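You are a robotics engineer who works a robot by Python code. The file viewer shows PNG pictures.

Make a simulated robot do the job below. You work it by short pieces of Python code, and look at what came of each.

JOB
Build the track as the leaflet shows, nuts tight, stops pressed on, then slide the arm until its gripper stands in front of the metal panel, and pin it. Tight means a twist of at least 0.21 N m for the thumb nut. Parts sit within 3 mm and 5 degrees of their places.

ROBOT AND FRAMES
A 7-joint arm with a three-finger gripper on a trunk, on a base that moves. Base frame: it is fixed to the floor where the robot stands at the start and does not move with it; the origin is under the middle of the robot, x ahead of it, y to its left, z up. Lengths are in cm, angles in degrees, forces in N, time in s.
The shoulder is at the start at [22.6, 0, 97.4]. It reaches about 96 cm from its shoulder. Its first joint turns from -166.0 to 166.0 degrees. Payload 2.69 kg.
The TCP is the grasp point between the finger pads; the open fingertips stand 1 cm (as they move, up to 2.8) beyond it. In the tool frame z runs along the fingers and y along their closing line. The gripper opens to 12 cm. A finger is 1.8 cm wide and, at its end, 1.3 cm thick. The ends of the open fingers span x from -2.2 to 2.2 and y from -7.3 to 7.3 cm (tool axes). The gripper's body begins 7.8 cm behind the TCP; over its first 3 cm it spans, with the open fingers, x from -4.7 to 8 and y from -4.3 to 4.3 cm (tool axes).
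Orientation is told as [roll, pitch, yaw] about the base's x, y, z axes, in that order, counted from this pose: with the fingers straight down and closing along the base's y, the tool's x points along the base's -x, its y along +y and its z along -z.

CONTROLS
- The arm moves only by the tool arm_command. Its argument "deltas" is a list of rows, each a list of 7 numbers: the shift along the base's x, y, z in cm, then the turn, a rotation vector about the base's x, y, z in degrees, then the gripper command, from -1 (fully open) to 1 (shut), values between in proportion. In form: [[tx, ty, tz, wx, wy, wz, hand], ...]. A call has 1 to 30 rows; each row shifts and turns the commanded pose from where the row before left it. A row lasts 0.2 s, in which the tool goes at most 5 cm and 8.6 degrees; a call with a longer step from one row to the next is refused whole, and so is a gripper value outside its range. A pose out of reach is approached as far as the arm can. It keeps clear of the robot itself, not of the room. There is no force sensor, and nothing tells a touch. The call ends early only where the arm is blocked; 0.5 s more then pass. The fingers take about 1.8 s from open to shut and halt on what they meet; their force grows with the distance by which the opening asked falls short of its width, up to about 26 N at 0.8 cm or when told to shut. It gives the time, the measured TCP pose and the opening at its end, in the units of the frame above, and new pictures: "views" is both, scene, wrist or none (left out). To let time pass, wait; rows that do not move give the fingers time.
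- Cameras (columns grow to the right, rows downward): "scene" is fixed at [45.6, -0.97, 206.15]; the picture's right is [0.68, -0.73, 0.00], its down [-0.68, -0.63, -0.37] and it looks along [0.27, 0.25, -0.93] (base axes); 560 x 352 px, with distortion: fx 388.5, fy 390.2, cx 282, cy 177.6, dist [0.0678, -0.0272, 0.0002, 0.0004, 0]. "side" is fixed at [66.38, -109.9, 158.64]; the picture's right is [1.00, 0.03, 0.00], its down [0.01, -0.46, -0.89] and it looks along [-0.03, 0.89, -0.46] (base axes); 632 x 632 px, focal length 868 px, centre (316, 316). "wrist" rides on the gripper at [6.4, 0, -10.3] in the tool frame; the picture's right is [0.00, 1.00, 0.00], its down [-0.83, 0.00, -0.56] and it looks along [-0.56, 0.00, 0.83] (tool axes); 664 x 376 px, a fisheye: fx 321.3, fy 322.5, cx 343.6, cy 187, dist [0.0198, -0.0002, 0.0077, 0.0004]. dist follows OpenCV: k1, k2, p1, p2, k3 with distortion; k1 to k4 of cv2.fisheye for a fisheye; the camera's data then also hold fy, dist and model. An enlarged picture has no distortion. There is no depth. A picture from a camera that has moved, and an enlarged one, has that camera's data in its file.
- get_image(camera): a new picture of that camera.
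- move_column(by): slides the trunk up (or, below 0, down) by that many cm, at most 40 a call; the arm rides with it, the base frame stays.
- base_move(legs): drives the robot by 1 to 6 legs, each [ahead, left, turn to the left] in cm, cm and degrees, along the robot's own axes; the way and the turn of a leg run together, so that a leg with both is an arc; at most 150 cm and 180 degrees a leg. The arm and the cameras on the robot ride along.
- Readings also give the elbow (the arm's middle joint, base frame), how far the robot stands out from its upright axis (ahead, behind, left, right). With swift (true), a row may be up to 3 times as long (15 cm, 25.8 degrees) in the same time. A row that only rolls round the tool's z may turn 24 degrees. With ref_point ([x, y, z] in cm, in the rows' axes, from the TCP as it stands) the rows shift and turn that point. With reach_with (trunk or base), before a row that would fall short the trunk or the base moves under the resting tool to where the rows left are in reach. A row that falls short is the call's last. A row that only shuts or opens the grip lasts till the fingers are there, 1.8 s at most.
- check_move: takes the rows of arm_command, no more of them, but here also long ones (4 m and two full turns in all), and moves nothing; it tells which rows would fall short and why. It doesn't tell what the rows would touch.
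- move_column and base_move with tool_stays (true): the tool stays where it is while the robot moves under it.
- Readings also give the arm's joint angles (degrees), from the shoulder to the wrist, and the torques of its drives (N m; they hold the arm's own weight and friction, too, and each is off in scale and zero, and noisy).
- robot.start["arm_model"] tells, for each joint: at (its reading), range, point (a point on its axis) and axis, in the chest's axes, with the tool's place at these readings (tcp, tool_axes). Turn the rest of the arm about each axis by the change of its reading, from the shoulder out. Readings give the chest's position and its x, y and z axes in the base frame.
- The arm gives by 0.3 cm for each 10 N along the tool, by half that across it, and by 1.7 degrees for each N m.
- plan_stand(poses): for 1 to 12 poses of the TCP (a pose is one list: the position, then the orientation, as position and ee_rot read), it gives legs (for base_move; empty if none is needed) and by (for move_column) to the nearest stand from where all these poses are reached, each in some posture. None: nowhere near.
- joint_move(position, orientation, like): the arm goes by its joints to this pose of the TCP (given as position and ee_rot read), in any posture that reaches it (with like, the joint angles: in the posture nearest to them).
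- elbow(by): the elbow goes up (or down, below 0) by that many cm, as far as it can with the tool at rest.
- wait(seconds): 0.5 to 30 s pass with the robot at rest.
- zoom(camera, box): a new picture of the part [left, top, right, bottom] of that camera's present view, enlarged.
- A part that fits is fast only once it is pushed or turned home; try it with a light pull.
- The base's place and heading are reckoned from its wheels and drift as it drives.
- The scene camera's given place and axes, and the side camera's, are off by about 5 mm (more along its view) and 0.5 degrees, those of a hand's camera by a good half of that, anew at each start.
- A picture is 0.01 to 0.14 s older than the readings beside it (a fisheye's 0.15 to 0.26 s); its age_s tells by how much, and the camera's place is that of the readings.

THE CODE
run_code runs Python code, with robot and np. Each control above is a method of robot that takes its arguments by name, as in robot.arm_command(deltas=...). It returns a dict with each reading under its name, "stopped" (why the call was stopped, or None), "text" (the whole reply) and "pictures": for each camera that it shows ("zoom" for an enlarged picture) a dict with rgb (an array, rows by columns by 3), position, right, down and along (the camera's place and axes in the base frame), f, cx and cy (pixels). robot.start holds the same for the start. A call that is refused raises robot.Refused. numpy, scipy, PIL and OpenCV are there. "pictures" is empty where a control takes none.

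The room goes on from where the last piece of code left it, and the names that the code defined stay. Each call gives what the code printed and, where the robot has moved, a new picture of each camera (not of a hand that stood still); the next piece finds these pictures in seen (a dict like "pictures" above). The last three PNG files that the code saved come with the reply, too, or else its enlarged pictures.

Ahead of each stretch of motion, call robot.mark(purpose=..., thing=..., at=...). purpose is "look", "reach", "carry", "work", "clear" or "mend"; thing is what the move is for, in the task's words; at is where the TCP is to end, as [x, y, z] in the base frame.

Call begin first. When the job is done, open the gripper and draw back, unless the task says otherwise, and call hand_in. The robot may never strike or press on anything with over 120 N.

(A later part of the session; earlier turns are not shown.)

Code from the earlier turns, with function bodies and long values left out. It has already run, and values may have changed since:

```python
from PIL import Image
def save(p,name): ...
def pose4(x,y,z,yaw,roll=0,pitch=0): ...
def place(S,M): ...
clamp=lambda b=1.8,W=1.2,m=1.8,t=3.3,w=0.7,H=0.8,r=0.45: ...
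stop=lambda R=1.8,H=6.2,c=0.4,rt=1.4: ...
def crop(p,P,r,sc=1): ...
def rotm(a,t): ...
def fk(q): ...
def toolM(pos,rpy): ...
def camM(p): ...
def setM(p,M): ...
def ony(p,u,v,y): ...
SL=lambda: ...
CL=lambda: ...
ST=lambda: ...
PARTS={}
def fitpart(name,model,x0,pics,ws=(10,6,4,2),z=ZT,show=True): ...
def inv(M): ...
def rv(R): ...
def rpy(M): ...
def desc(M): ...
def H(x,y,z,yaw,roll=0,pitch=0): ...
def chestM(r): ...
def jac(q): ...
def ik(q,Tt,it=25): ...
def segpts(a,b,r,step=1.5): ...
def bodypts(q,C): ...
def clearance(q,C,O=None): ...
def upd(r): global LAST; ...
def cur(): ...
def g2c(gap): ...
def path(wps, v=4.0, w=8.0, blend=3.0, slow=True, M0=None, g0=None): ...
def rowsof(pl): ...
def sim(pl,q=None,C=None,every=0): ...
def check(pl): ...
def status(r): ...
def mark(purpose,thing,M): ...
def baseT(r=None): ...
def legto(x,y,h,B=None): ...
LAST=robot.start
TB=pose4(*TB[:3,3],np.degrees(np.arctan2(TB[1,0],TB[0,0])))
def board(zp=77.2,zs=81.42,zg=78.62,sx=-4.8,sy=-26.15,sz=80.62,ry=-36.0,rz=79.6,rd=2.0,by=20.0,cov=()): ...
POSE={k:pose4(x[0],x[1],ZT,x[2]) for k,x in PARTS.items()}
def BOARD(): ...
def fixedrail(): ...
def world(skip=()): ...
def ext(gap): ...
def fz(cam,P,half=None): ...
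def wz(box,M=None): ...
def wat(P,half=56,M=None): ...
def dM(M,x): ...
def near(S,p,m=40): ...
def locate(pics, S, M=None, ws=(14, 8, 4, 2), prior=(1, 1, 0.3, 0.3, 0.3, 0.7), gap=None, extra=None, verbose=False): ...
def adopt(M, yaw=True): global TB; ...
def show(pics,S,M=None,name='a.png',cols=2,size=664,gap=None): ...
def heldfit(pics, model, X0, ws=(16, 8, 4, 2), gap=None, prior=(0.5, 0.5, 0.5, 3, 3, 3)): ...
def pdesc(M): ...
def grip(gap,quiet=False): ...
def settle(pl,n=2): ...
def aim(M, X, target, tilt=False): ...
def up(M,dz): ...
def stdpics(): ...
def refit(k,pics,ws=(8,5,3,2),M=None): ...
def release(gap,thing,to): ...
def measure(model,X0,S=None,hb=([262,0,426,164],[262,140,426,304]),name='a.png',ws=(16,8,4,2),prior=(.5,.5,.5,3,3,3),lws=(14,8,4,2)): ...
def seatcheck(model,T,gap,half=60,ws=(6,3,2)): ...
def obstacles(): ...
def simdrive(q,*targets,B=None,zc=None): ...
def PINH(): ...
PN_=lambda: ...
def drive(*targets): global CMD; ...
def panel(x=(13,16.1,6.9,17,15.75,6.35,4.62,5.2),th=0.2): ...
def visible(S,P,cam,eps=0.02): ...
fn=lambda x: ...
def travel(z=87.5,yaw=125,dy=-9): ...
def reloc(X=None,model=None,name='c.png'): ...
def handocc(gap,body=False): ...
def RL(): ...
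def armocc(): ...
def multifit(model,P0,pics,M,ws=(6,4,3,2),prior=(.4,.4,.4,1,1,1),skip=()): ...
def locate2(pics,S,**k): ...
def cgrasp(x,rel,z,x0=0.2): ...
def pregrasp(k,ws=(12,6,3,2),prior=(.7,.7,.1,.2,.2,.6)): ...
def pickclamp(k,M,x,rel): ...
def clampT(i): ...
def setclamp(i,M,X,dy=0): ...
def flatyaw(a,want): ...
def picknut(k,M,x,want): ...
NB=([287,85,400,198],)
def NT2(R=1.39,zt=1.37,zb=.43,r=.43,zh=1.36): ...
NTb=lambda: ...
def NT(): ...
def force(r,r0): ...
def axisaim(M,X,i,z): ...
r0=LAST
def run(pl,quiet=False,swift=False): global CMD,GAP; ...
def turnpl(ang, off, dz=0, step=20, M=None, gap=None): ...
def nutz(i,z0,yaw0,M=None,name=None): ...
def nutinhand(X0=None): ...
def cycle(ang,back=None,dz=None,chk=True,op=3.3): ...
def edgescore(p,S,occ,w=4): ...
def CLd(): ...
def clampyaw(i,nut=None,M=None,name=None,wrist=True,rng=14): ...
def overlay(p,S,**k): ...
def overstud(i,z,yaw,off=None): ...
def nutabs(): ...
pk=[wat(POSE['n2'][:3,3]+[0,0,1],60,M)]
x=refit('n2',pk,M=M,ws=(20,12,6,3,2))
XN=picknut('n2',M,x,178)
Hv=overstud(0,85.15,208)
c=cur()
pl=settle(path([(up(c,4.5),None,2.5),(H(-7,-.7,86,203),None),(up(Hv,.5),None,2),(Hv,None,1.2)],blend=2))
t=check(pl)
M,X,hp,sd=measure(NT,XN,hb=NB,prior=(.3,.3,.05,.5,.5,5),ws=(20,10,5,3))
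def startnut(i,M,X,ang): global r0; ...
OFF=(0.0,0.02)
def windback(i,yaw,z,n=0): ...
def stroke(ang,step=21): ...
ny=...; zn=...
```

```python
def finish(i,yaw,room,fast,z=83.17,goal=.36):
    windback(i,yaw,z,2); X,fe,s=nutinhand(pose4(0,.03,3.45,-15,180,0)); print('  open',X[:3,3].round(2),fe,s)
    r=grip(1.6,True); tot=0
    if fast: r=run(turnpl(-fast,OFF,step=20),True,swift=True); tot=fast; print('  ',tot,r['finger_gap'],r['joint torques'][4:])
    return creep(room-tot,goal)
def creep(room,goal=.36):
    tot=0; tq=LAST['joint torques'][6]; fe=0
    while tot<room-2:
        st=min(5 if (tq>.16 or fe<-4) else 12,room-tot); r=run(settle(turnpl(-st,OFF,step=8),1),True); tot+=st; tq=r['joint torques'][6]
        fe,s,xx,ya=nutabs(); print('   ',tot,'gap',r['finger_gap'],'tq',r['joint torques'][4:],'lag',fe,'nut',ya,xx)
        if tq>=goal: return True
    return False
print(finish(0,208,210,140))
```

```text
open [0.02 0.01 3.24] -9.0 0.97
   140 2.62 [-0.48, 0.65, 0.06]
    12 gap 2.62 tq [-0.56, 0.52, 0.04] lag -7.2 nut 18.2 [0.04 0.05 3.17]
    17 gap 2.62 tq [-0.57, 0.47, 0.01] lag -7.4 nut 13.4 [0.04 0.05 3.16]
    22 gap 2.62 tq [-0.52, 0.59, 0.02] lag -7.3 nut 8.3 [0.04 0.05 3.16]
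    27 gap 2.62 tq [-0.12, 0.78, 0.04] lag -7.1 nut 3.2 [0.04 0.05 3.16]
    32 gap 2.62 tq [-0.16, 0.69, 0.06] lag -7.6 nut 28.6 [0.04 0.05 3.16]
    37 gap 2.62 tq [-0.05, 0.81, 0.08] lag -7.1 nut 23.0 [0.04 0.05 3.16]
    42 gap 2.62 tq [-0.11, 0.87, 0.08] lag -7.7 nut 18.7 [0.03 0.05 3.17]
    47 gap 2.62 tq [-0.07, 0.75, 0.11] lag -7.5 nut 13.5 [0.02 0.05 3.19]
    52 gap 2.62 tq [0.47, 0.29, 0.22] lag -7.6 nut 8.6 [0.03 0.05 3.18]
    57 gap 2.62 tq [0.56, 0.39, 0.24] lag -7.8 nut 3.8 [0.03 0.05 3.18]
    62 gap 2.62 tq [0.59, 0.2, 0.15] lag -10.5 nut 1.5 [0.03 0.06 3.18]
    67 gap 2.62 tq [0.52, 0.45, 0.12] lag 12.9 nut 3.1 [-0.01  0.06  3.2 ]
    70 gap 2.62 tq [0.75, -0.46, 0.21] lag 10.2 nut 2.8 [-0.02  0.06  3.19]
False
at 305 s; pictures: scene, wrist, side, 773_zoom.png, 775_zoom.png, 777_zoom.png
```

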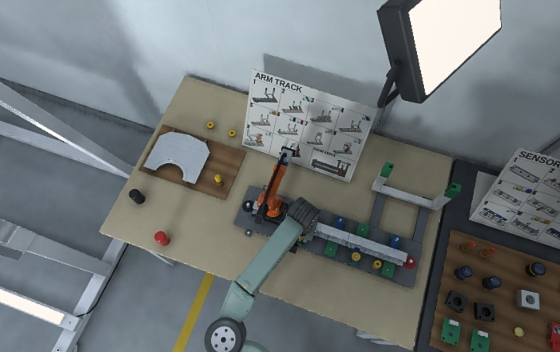

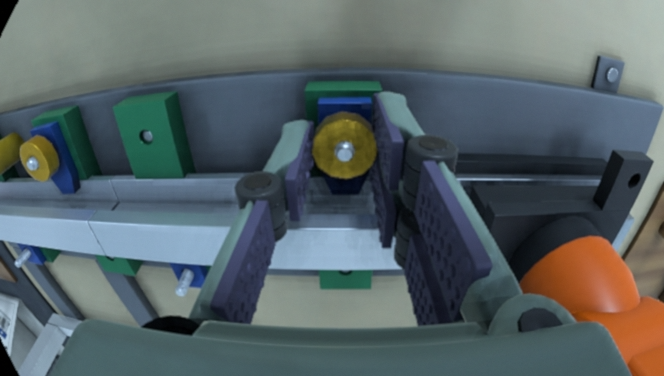

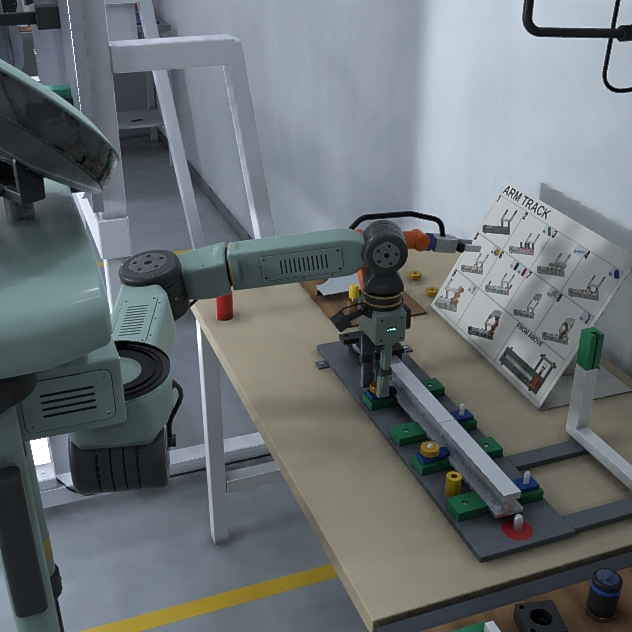

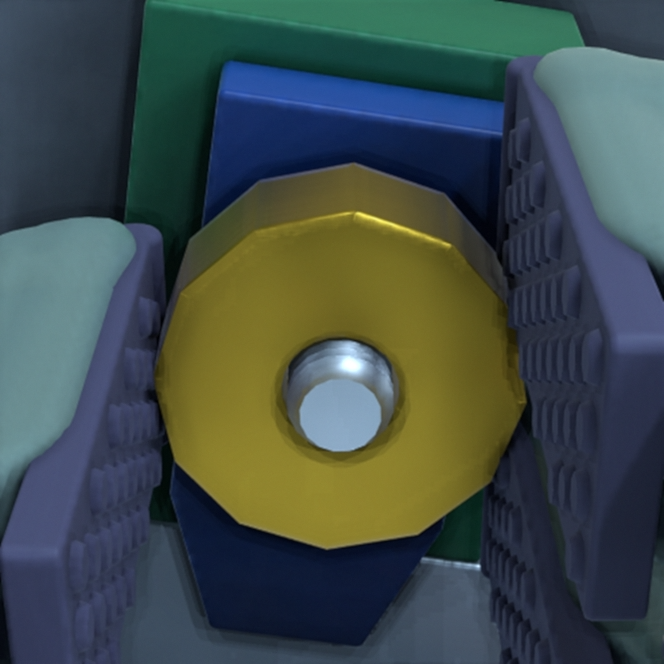

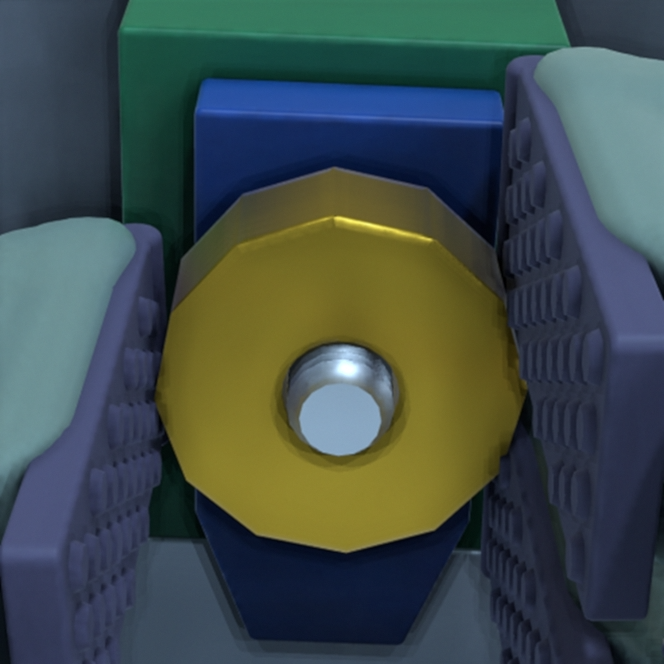

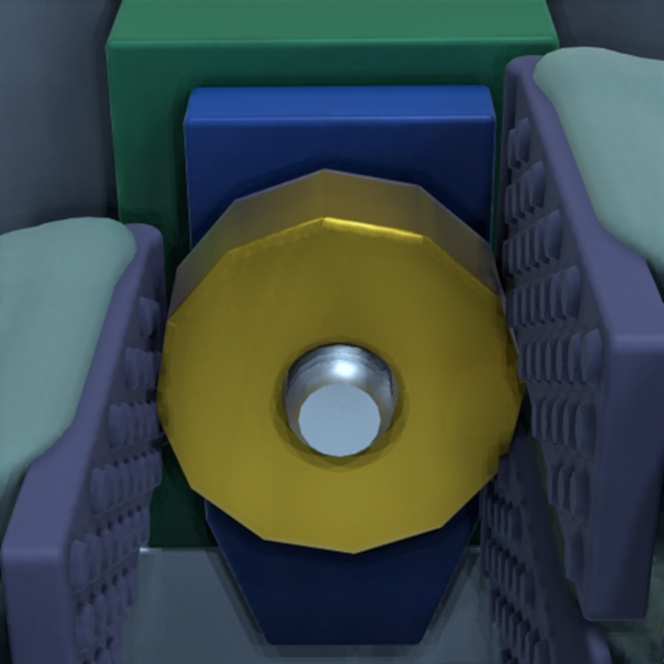

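```python
OFF=(-0.12,0.02)
windback(0,51,83.12,2); print(nutabs()); r=grip(1.6,True)
tot=0
for k in range(8):
    r=run(settle(turnpl(-4,OFF,step=8),1),True); tot+=4; tq=r['joint torques'][6]; fe,s,xx,ya=nutabs(); print('   ',tot,'gap',r['finger_gap'],'tq',r['joint torques'][4:],'lag',fe,'nut',ya,xx)
    if tq>=.36: break
save(wz(NB[0]),'a.png')
```

```text
(0.0, np.float64(0.96), array([-0.12,  0.01,  3.21]), 6.0)
    4 gap 2.6 tq [-0.34, 0.68, 0.21] lag -1.0 nut 3.0 [-0.04  0.05  3.17]
    8 gap 2.6 tq [-0.36, 0.6, 0.11] lag -4.0 nut 2.0 [-0.04  0.06  3.19]
    12 gap 2.6 tq [-0.33, 0.55, 0.14] lag -8.0 nut 2.0 [-0.07  0.05  3.18]
    16 gap 2.6 tq [0.17, 0.01, 0.2] lag -11.8 nut 1.8 [-0.09  0.04  3.18]
    20 gap 2.61 tq [0.14, -0.16, 0.13] lag 12.1 nut 3.9 [-0.14  0.01  3.16]
    24 gap 2.61 tq [0.06, -0.14, 0.27] lag 10.2 nut 1.8 [-0.14 -0.    3.17]
    28 gap 2.61 tq [0.13, -0.05, 0.34] lag 8.9 nut 29.1 [-0.15 -0.01  3.17]
    32 gap 2.61 tq [0.08, 0.02, 0.41] lag 7.8 nut 26.2 [-0.16 -0.02  3.17]
at 312 s; pictures: scene, wrist, side, a.png
```

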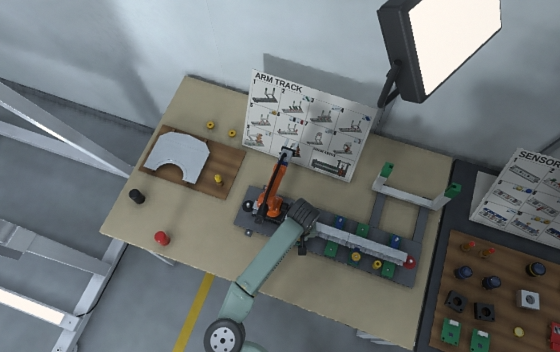

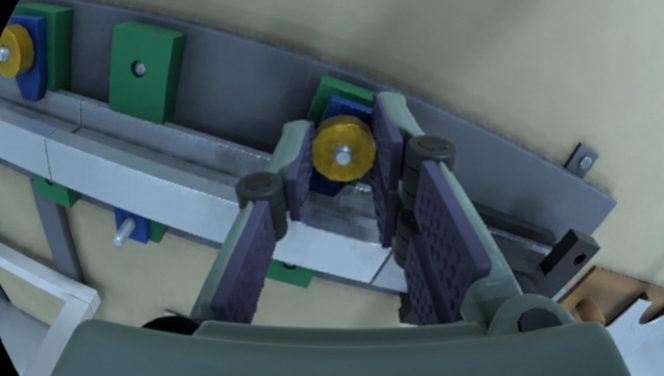

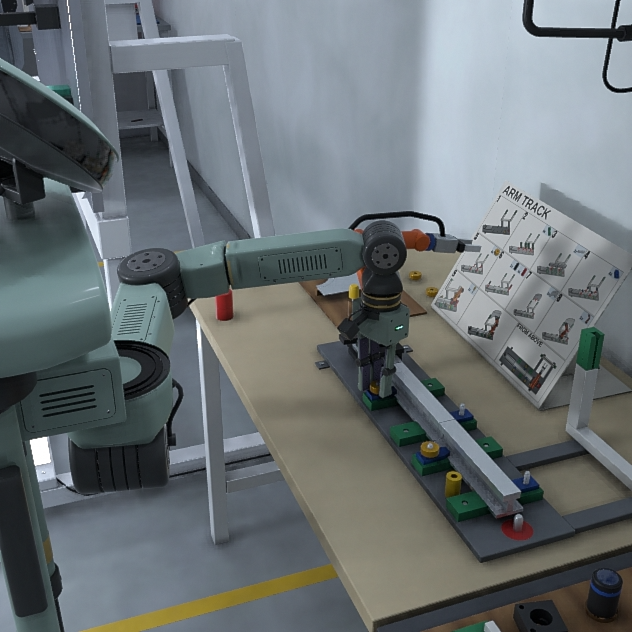

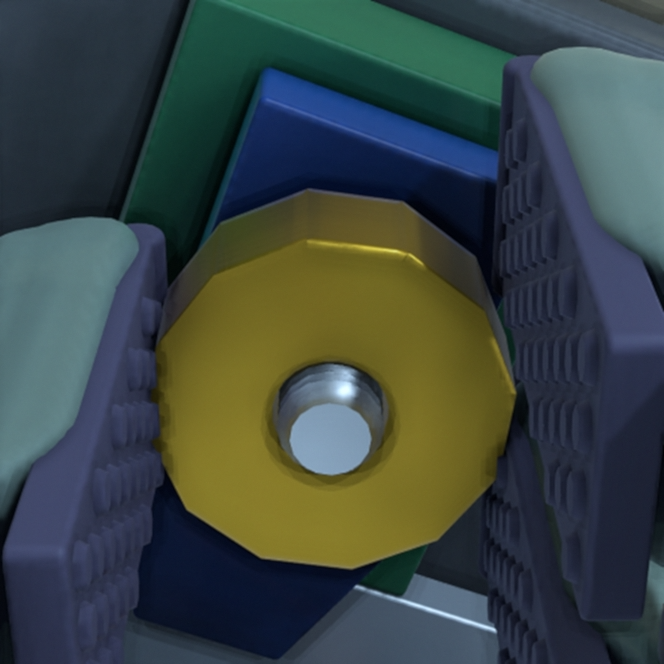

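```python
release(3.4,'thumb nut',up(cur(),3)); POSE['n2']=pose4(-5,0,79.6,26)
x=PARTS['n4']; c=cur(); mark('reach','thumb nut',[x[0],x[1],79.2])
pl=path([(up(c,3),3.8,2),(H(-13,-7,89,100),3.8),(H(-22.5,-10,92,180),3.8)],blend=2); sim(pl); t=check(pl); assert 'every row' in t; run(pl)
a=clampyaw(0,79.6,name='b.png',wrist=False); print(nutz(0,79.6,26))
C=simdrive(LAST['joint angles'],(-73.6,7,0),(-61,21,0))
for k in('n4','n3'):
    x=PARTS[k]; pl=path([(H(10,43,89,205),3.8),(H(x[0],x[1]+.5,84,225),3.8),(H(x[0],x[1],79.2,225),3.8)],M0=C@fk(LAST['joint angles'])[0]); sim(pl,None,C)
```

```text
sim rows 23 q [-105.  120.   71.  130.   55.   84.  -28.] elbow [-56.   4. 117.] err 0.0 worst (2.3, 'hand', 'model', 0) end (17.9, 'hand', 'model')
 check: every row is in reach
 t 317.6 stop None read [-22.38, -10.25, 91.64, -0.2, 0.2, 179.96] cmd [-22.5, -10.0, 92.0, 0.0, 0.0, 180.0] gap 3.7 
  q [-100.9, 110.5, 67.5, 129.9, 60.1, 92.8, -33.8] tq [0.66, 10.75, -7.7, -3.7, -0.04, -0.09, -0.01] elbow [-54.   7. 112.] chestz 97.67 (18.1, 'hand', 'model')
  clamp 1 [-0.04  0.05  0.43] score 0.67
  n [91] med 0.57 x [79.608, 26.464]
[79.61 26.46]
 drive worst (4.7, 'hand', 'model', array([-74.,  -6.,   0.])) hand [-10.07, 36.8, 91.82, 0.01, 0.1, 179.91]
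 sim rows 13 q [-45. 102. 102.  63.  73.  85. -61.] elbow [-11.  43. 105.] err 0.01 worst (1.5, 'hand', 'leaflet', 12) end (1.5, 'hand', 'leaflet')
 sim rows 13 q [-45. 100. 102.  49.  74.  87. -47.] elbow [-11.  44. 103.] err 0.0 worst (8.5, 'hand', 'leaflet', 12) end (8.5, 'hand', 'leaflet')
at 318 s; pictures: scene, wrist, side, b.png
```

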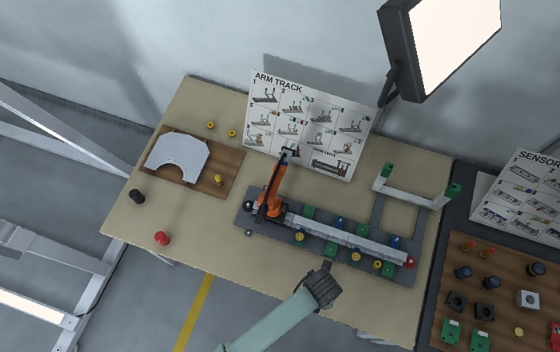

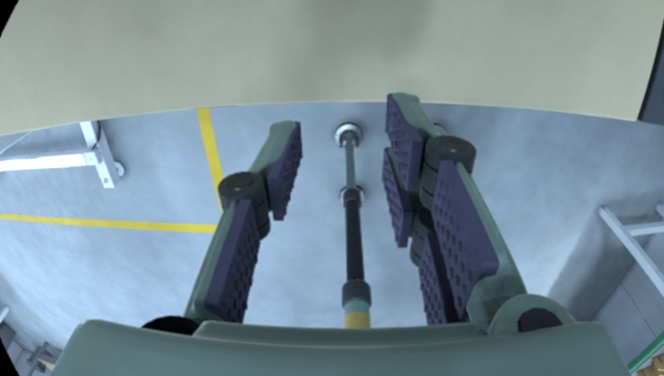

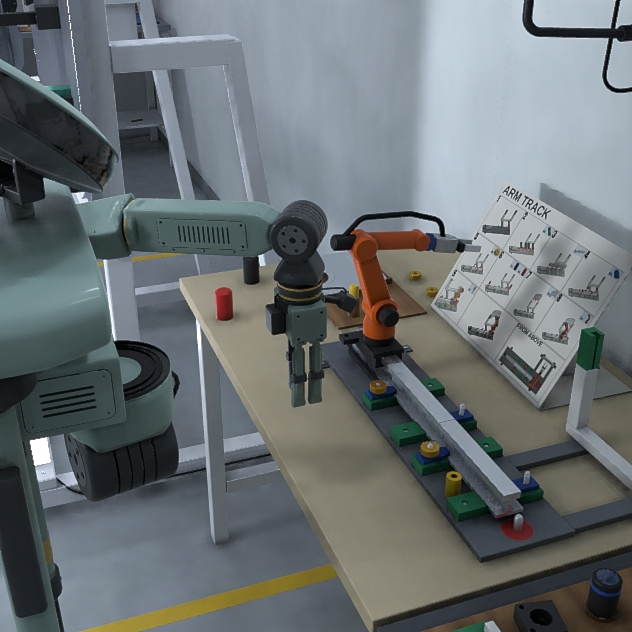

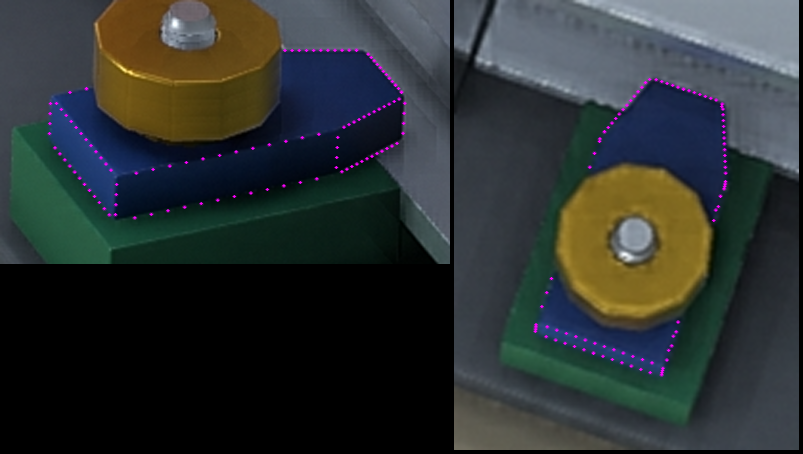

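```python
r=drive((-73.6,7,0),(-61,21,0)); M=reloc()
```

```text
base [-61.06  20.3 ] -0.34 None
 t 322.2 stop None read [-10.0, 36.2, 91.76, 0.1, 0.0, 179.56] cmd [-10.0, 36.2, 92.0, 0.0, 0.0, 179.56] gap 3.7 
  q [-100.9, 110.4, 67.6, 129.8, 60.1, 92.9, -33.6] tq [-0.21, 10.82, -7.76, -3.1, 0.05, -0.12, -0.01] elbow [-41.  54. 112.] chestz 97.5 (18.8, 'hand', 'model')
  loc n [16, 16, 95, 17, 0, 46] med 0.4 dx [-0.09  0.39 -0.18  0.    0.04  0.13] -> [-10.09, 36.58, 91.82, -0.0, -0.04, 179.69]
at 322 s; pictures: scene, wrist, side, c.png
```

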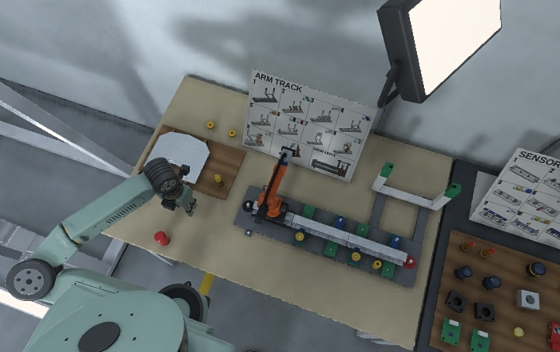

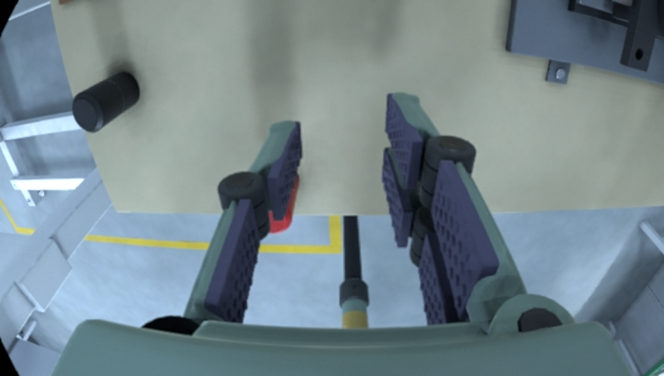

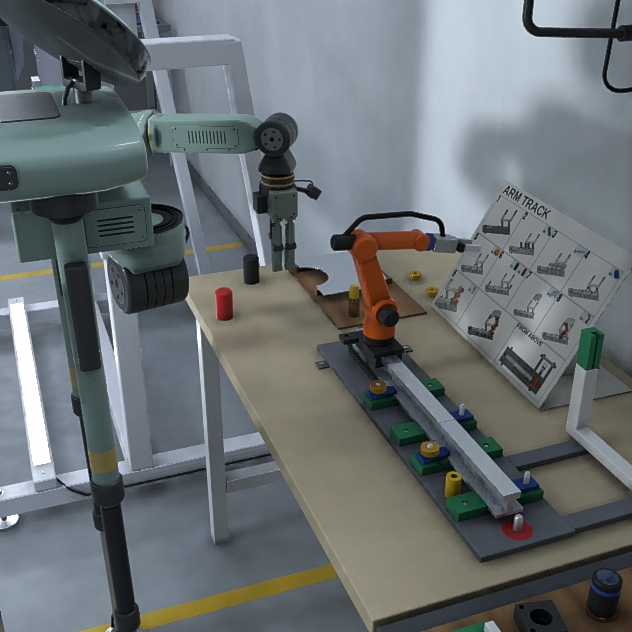

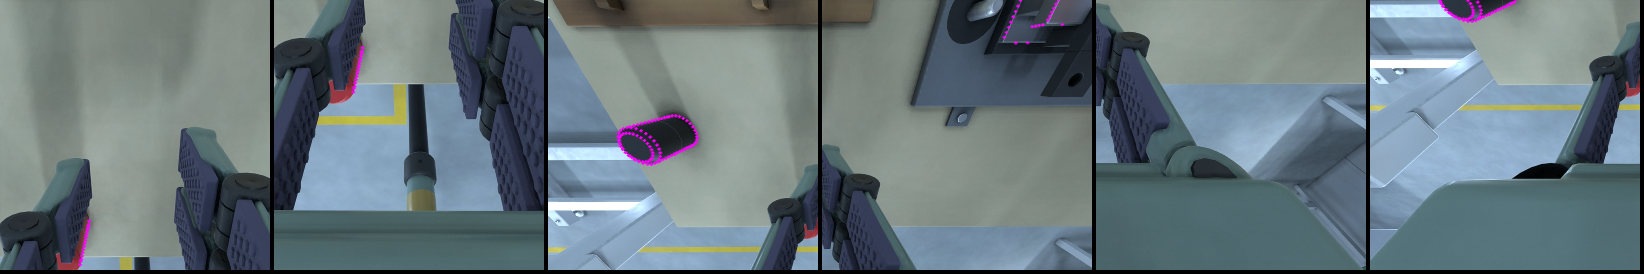

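```python
adopt(M); x=PARTS['n4']; yw=flatyaw(x[2],232)
pl=settle(path([(H(12,41,88,215),3.8),(H(x[0]-1,x[1]+1.5,84,yw),3.8,3),(H(x[0],x[1],81.3,yw),3.8,1.5)],blend=2)); sim(pl+[(H(x[0],x[1],79.2,yw),3.8)]); t=check(pl); assert 'every row' in t; run(pl)
def pregnut(k):
    M,pics,S=locate(stdpics(),world(skip=[k]),ws=(14,8,4,2),prior=(.5,.5,.05,.1,.1,.5)); pk=[wat(POSE[k][:3,3]+[0,0,1],60,M)]
    P0=POSE[k].copy(); best=None
    for a in(-10,0,10):
        POSE[k]=P0@pose4(0,0,0,a); x=refit(k,pk,M=M,ws=(24,12,6,3,2)); sc=edgescore(pk[0],place(NT(),POSE[k]),place(handocc(3.8),M)).mean()
        if best is None or sc<best[0]: best=(sc,x)
    x=best[1]; POSE[k]=pose4(x[0],x[1],76,x[2]); print(best); show(pk+pics[2:5],world(),M,size=400,cols=4); return M,x
M,x=pregnut('n4')
```

```text
sim rows 17 q [-44. 104. 104.  62.  71.  84. -73.] elbow [-11.  43. 105.] err 0.0 worst (1.1, 'hand', 'leaflet', 16) end (1.1, 'hand', 'leaflet')
 check: every row is in reach
 t 325.5 stop None read [24.58, 36.58, 81.12, 0.4, 0.0, -121.71] cmd [24.57, 36.74, 81.3, 0.0, 0.0, -121.59] gap 3.7 
  q [-45.0, 102.8, 99.6, 61.8, 74.0, 87.6, -73.9] tq [-0.03, 20.93, -8.07, -1.79, 0.09, -0.18, 0.04] elbow [-11.  43. 105.] chestz 97.45 (2.1, 'hand', 'leaflet')
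  loc n [0, 0, 102, 0, 0, 16] med 0.52 dx [ 0.01  0.1  -0.03 -0.02 -0.03  0.25] -> [24.59, 36.84, 81.27, 0.03, -0.0, -121.34]
n4  n [81] med 0.42 x [24.633, 36.692, 11.623]
    moved [ 0.06 -0.05  8.21]
n4  n [96] med 0.74 x [24.631, 36.691, 17.663]
    moved [ 0.06 -0.05  4.25]
n4  n [95] med 0.56 x [24.632, 36.692, 18.364]
    moved [ 0.06 -0.05 -5.05]
(np.float64(0.8119670119539825), array([24.63, 36.69, 17.66]))
at 326 s; pictures: scene, wrist, side, a.png
```

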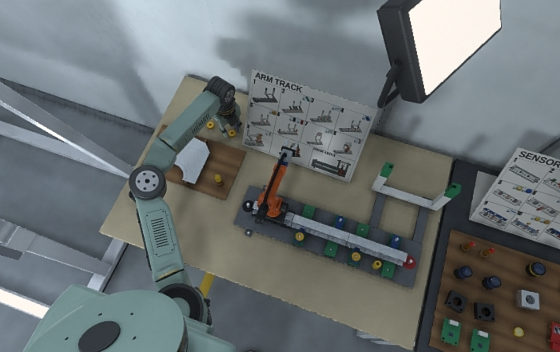

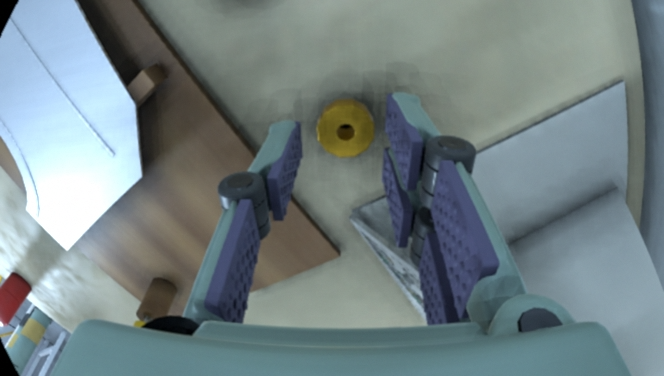

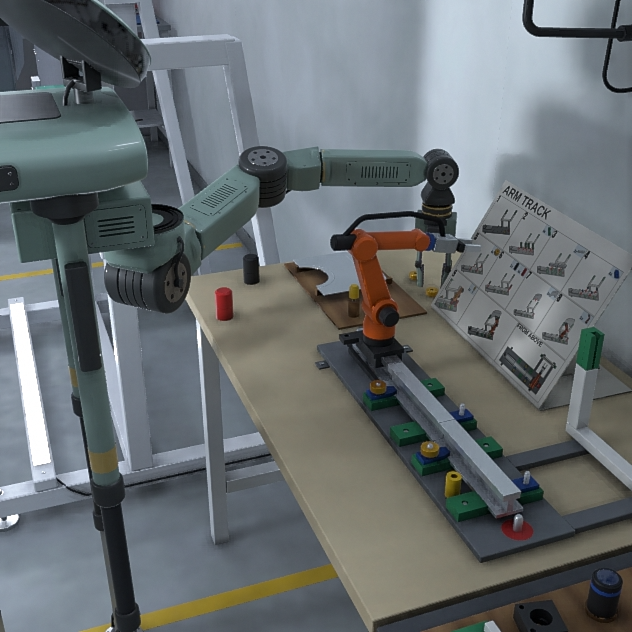

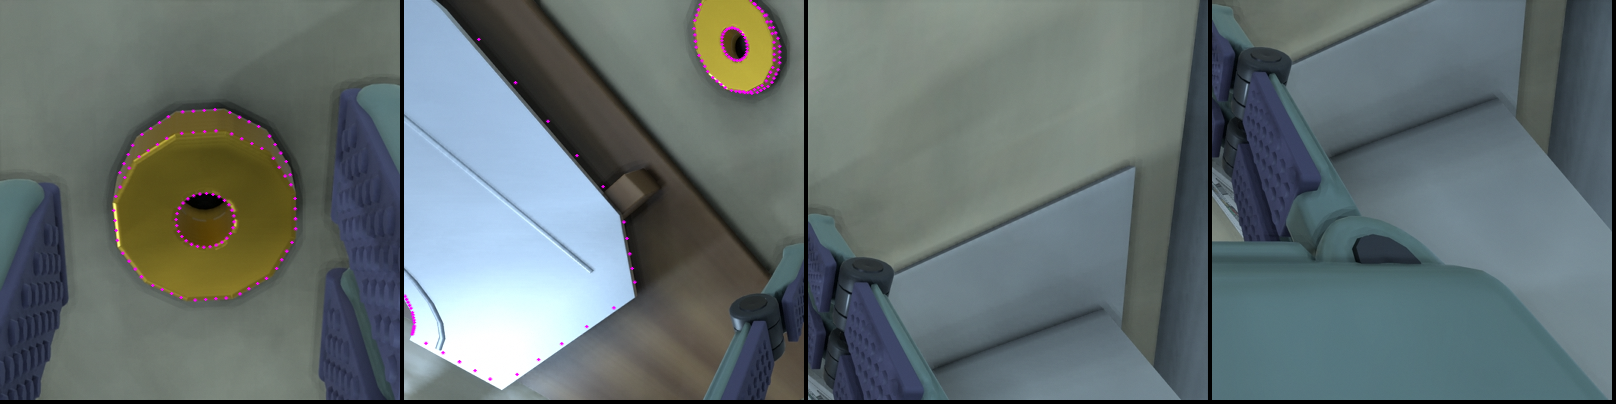

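```python
XN=picknut('n4',M,x,240); c=cur(); mark('carry','thumb nut',[5,-11,83.3]); yw=rpy(c)[2]%360
def trv(z,yaw,dx,dy): B=baseT(); return H(B[0,3]+dx,B[1,3]+dy,z,yaw)
pl=path([(H(c[0,3]-1,c[1,3]+1,84,yw),None,2.5),(H(10,41,89.5,yw+10),None),(trv(92,270,51.5,14),None)],blend=2); sim(pl); t=check(pl); assert 'every row' in t; run(pl)
C=simdrive(LAST['joint angles'],(-74,8,0),(-74,-30,0))
pl=path([(H(2,-11.5,87,315),None),(H(5,-11,85,325),None),(H(5,-11,83.2,325),None)],M0=C@fk(LAST['joint angles'])[0]); sim(pl,None,C)
r=drive((-74,8,0),(-74,-30,0)); M=reloc(XN,NT)
```

```text
gap 2.59
 sim rows 13 q [-103.  122.   70.  130.   53.   84. -121.] elbow [-42.  51. 117.] err 0.0 worst (1.6, 'hand', 'leaflet', 0) end (16.8, 'hand', 'model')
 check: every row is in reach
 t 330.3 stop None read [-9.63, 34.66, 91.73, 0.1, -0.0, -90.01] cmd [-9.57, 34.71, 92.0, 0.0, 0.0, -90.0] gap 2.59 
  q [-97.2, 108.4, 66.0, 130.6, 60.6, 94.9, -128.8] tq [0.53, 10.45, -7.58, -3.52, -0.07, 0.06, 0.01] elbow [-40.  55. 110.] chestz 97.57 (16.7, 'hand', 'model')
 drive worst (8.9, 'hand', 'model', array([-74.,   0.,   0.])) hand [-22.66, -16.07, 91.68, 0.17, 0.02, -89.86]
 sim rows 10 q [ -58.  108.   98.   78.   71.   86. -164.] elbow [-30.  -3. 108.] err 0.01 worst (10.8, 'hand', 'model', 9) end (10.8, 'hand', 'model')
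 base [-74.08 -29.77] -0.61 None
 t 335.2 stop None read [-22.72, -16.17, 91.85, 0.2, 0.0, -90.21] cmd [-22.72, -16.17, 92.0, 0.0, 0.0, -90.21] gap 2.59 
  q [-97.2, 108.4, 66.0, 130.6, 60.6, 94.9, -128.8] tq [0.59, 11.26, -7.91, -3.32, 0.06, -0.03, -0.05] elbow [-53.   4. 110.] chestz 97.64 (21.4, 'hand', 'model')
  loc n [0, 0, 0, 757, 507, 0] med 0.48 dx [-0.06  0.23  0.    0.08  0.02  0.3 ] -> [-22.78, -15.94, 92.0, -0.02, 0.08, -89.91]
at 335 s; pictures: scene, wrist, side, c.png
```

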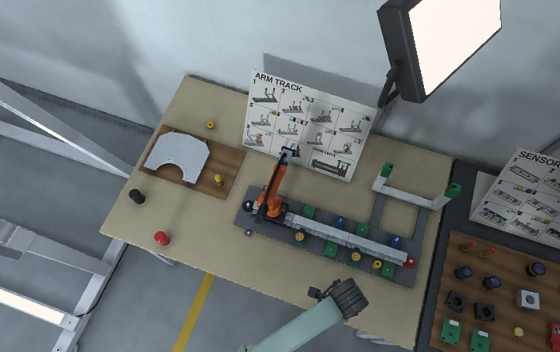

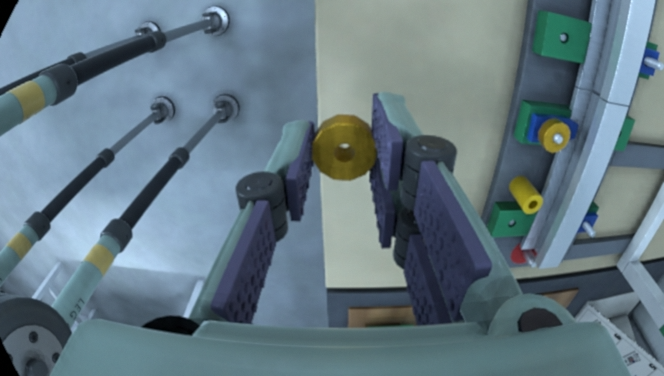

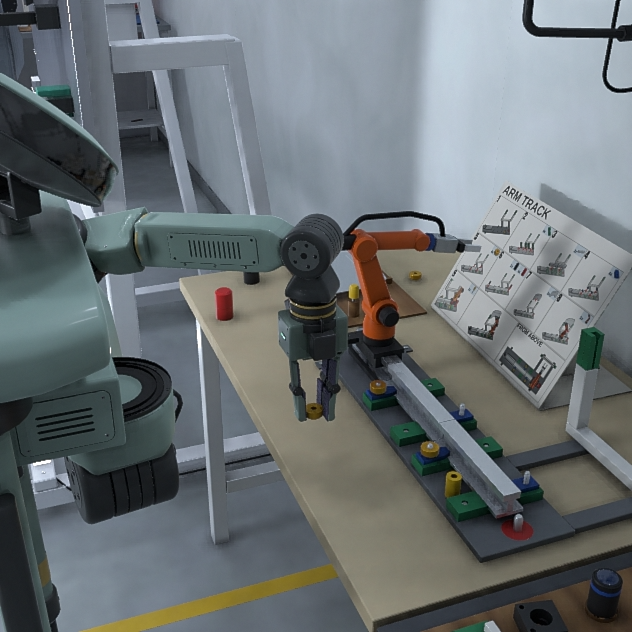

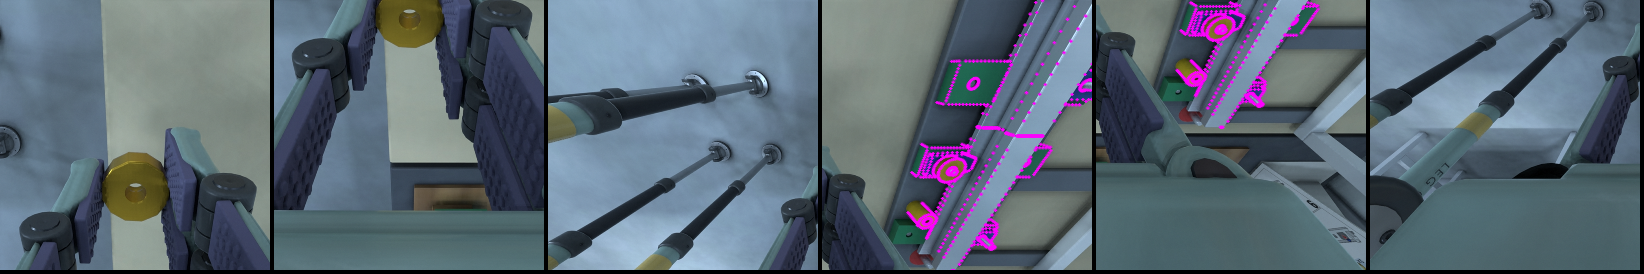

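```python
adopt(M); OFF=(0,0.02); Hv=overstud(1,85.15,324)
pl=settle(path([(H(2,-11.5,87,316),None),(up(Hv,.7),None,2),(Hv,None,1.2)],blend=2)); sim(pl); t=check(pl); assert 'every row' in t; run(pl)
M,X,hp,sd=measure(NT,XN,hb=NB,prior=(.3,.3,.05,.5,.5,5),ws=(20,10,5,3))
```

```text
sim rows 12 q [ -58.  109.   97.   77.   70.   88. -162.] elbow [-30.  -3. 109.] err 0.0 worst (11.4, 'hand', 'model', 9) end (11.4, 'hand', 'model')
 check: every row is in reach
 t 337.7 stop None read [4.92, -11.06, 84.78, 0.5, -0.1, -35.81] cmd [4.99, -11.02, 85.15, 0.0, 0.0, -36.0] gap 2.59 
  q [-57.7, 108.6, 97.1, 77.8, 70.6, 87.1, -162.7] tq [0.23, 19.52, -9.92, -2.09, -0.07, -0.03, 0.07] elbow [-30.  -3. 109.] chestz 97.77 (11.6, 'hand', 'model')
  n [84] med 0.42 x [-0.061, 0.04, -0.14, 0.042, 0.63, 3.515]
  held [-0.06, 0.04, 3.08, -179.51, 0.4, 48.52]
  loc n [748, 95, 0, 515, 47] med 0.62 dx [ 0.02 -0.06 -0.08  0.08  0.14 -0.12] -> [5.0, -11.07, 85.07, -0.02, 0.16, -36.12]
  part [5.07, -11.07, 81.99, 0.62, -0.49, 95.36]
at 338 s; pictures: scene, wrist, side, a.png
```

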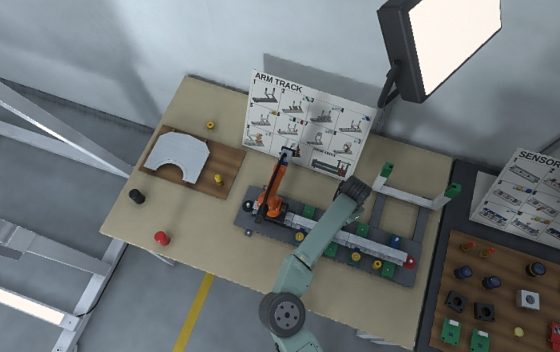

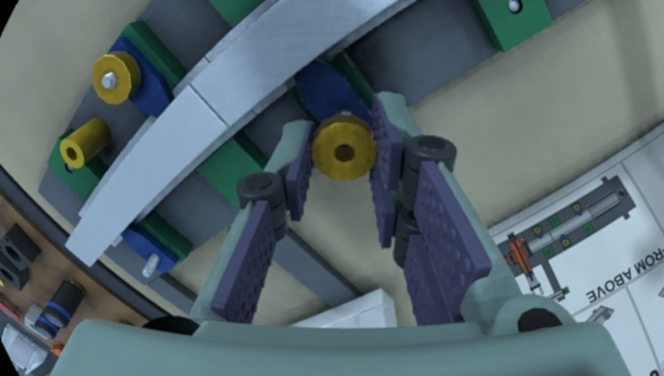

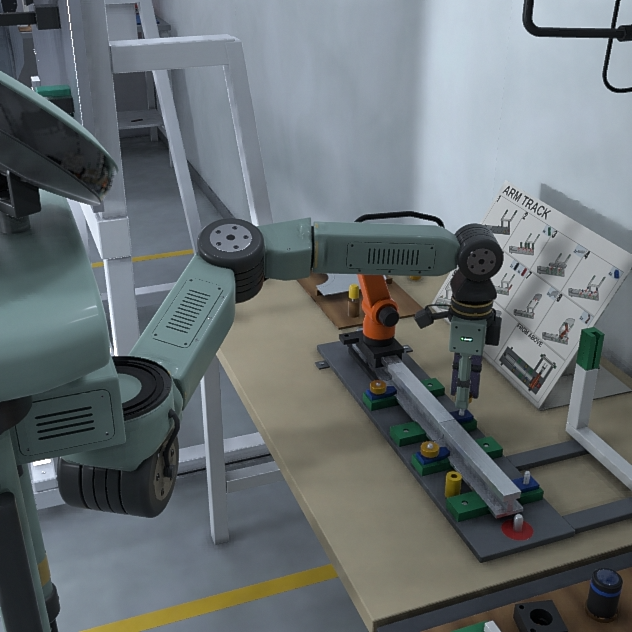

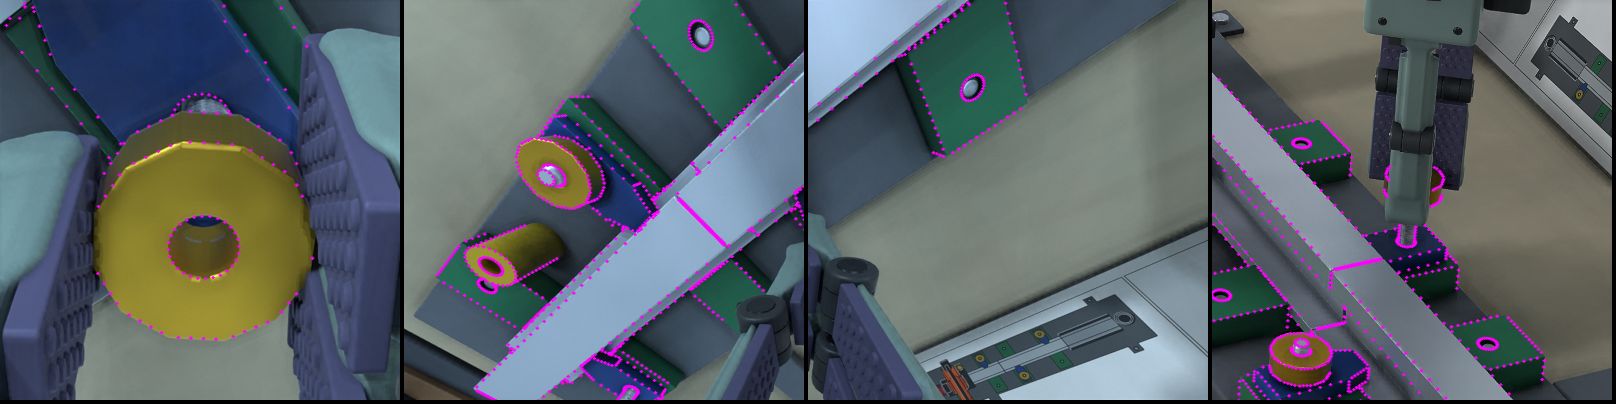

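```python
def rundown(i,yaw0,ang,n,zn,zh=83.28):
    yw=yaw0; ny=pdesc(cur()@nutinhand()[0])[5]
    for k in range(n):
        windback(i,yw,zh); r=stroke(ang,step=20); zn-=.125*ang/360; ny-=ang
        if k%2==0 or k==n-1: nutz(i,zn,ny,name='a.png')
        if r['joint torques'][6]>.17: break
r=startnut(1,M,X,180); print(nutz(1,80.04,95-180))
rundown(1,324,180,3,80.04)
X,fe,s=nutinhand(); a=clampyaw(1,79.85,name='b.png',wrist=False)
```

```text
F [ 1.4 -0.1  5.1] hand z 83.01 in hand [-0.06  0.04  3.03] 3.3 0.77
 sim rows 10 q [-58.  99.  88.  77.  81.  94.  16.] elbow [-30.  -2. 104.] err 0.01 worst (8.1, 'hand', 'posts', 7) end (8.1, 'hand', 'posts')
 t 341.8 stop None read [4.92, -11.1, 82.94, -0.1, -0.0, 144.19] cmd [5.12, -11.04, 83.0, 0.0, 0.0, 144.0] gap 2.59 
  q [-57.8, 99.4, 88.3, 77.6, 81.1, 93.7, 15.5] tq [1.13, 17.41, -9.4, 0.18, -0.21, -0.44, -0.01] elbow [-30.  -2. 104.] chestz 97.58 (8.0, 'hand', 'posts')
  F [-1.1  1.8  3.9]
  n [18] med 0.56 x [79.994, -87.706]
[ 79.99 -87.71]
  gap 2.63 tq [0.0, 0.28, 0.01] F [ 1.2 -0.1  3.5] j7 15.5
  n [24] med 0.68 x [79.943, -186.657]
  gap 2.63 tq [-0.25, 0.56, 0.07] F [3.  0.4 0.7] j7 15.5
  gap 2.64 tq [0.11, 0.18, 0.05] F [ 0.9 -0.3  1.4] j7 15.8
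  n [24] med 0.77 x [79.877, -563.826]
  clamp 2 [-0.    0.02  2.43] score 0.63
at 359 s; pictures: scene, wrist, side, a.png, b.png
```

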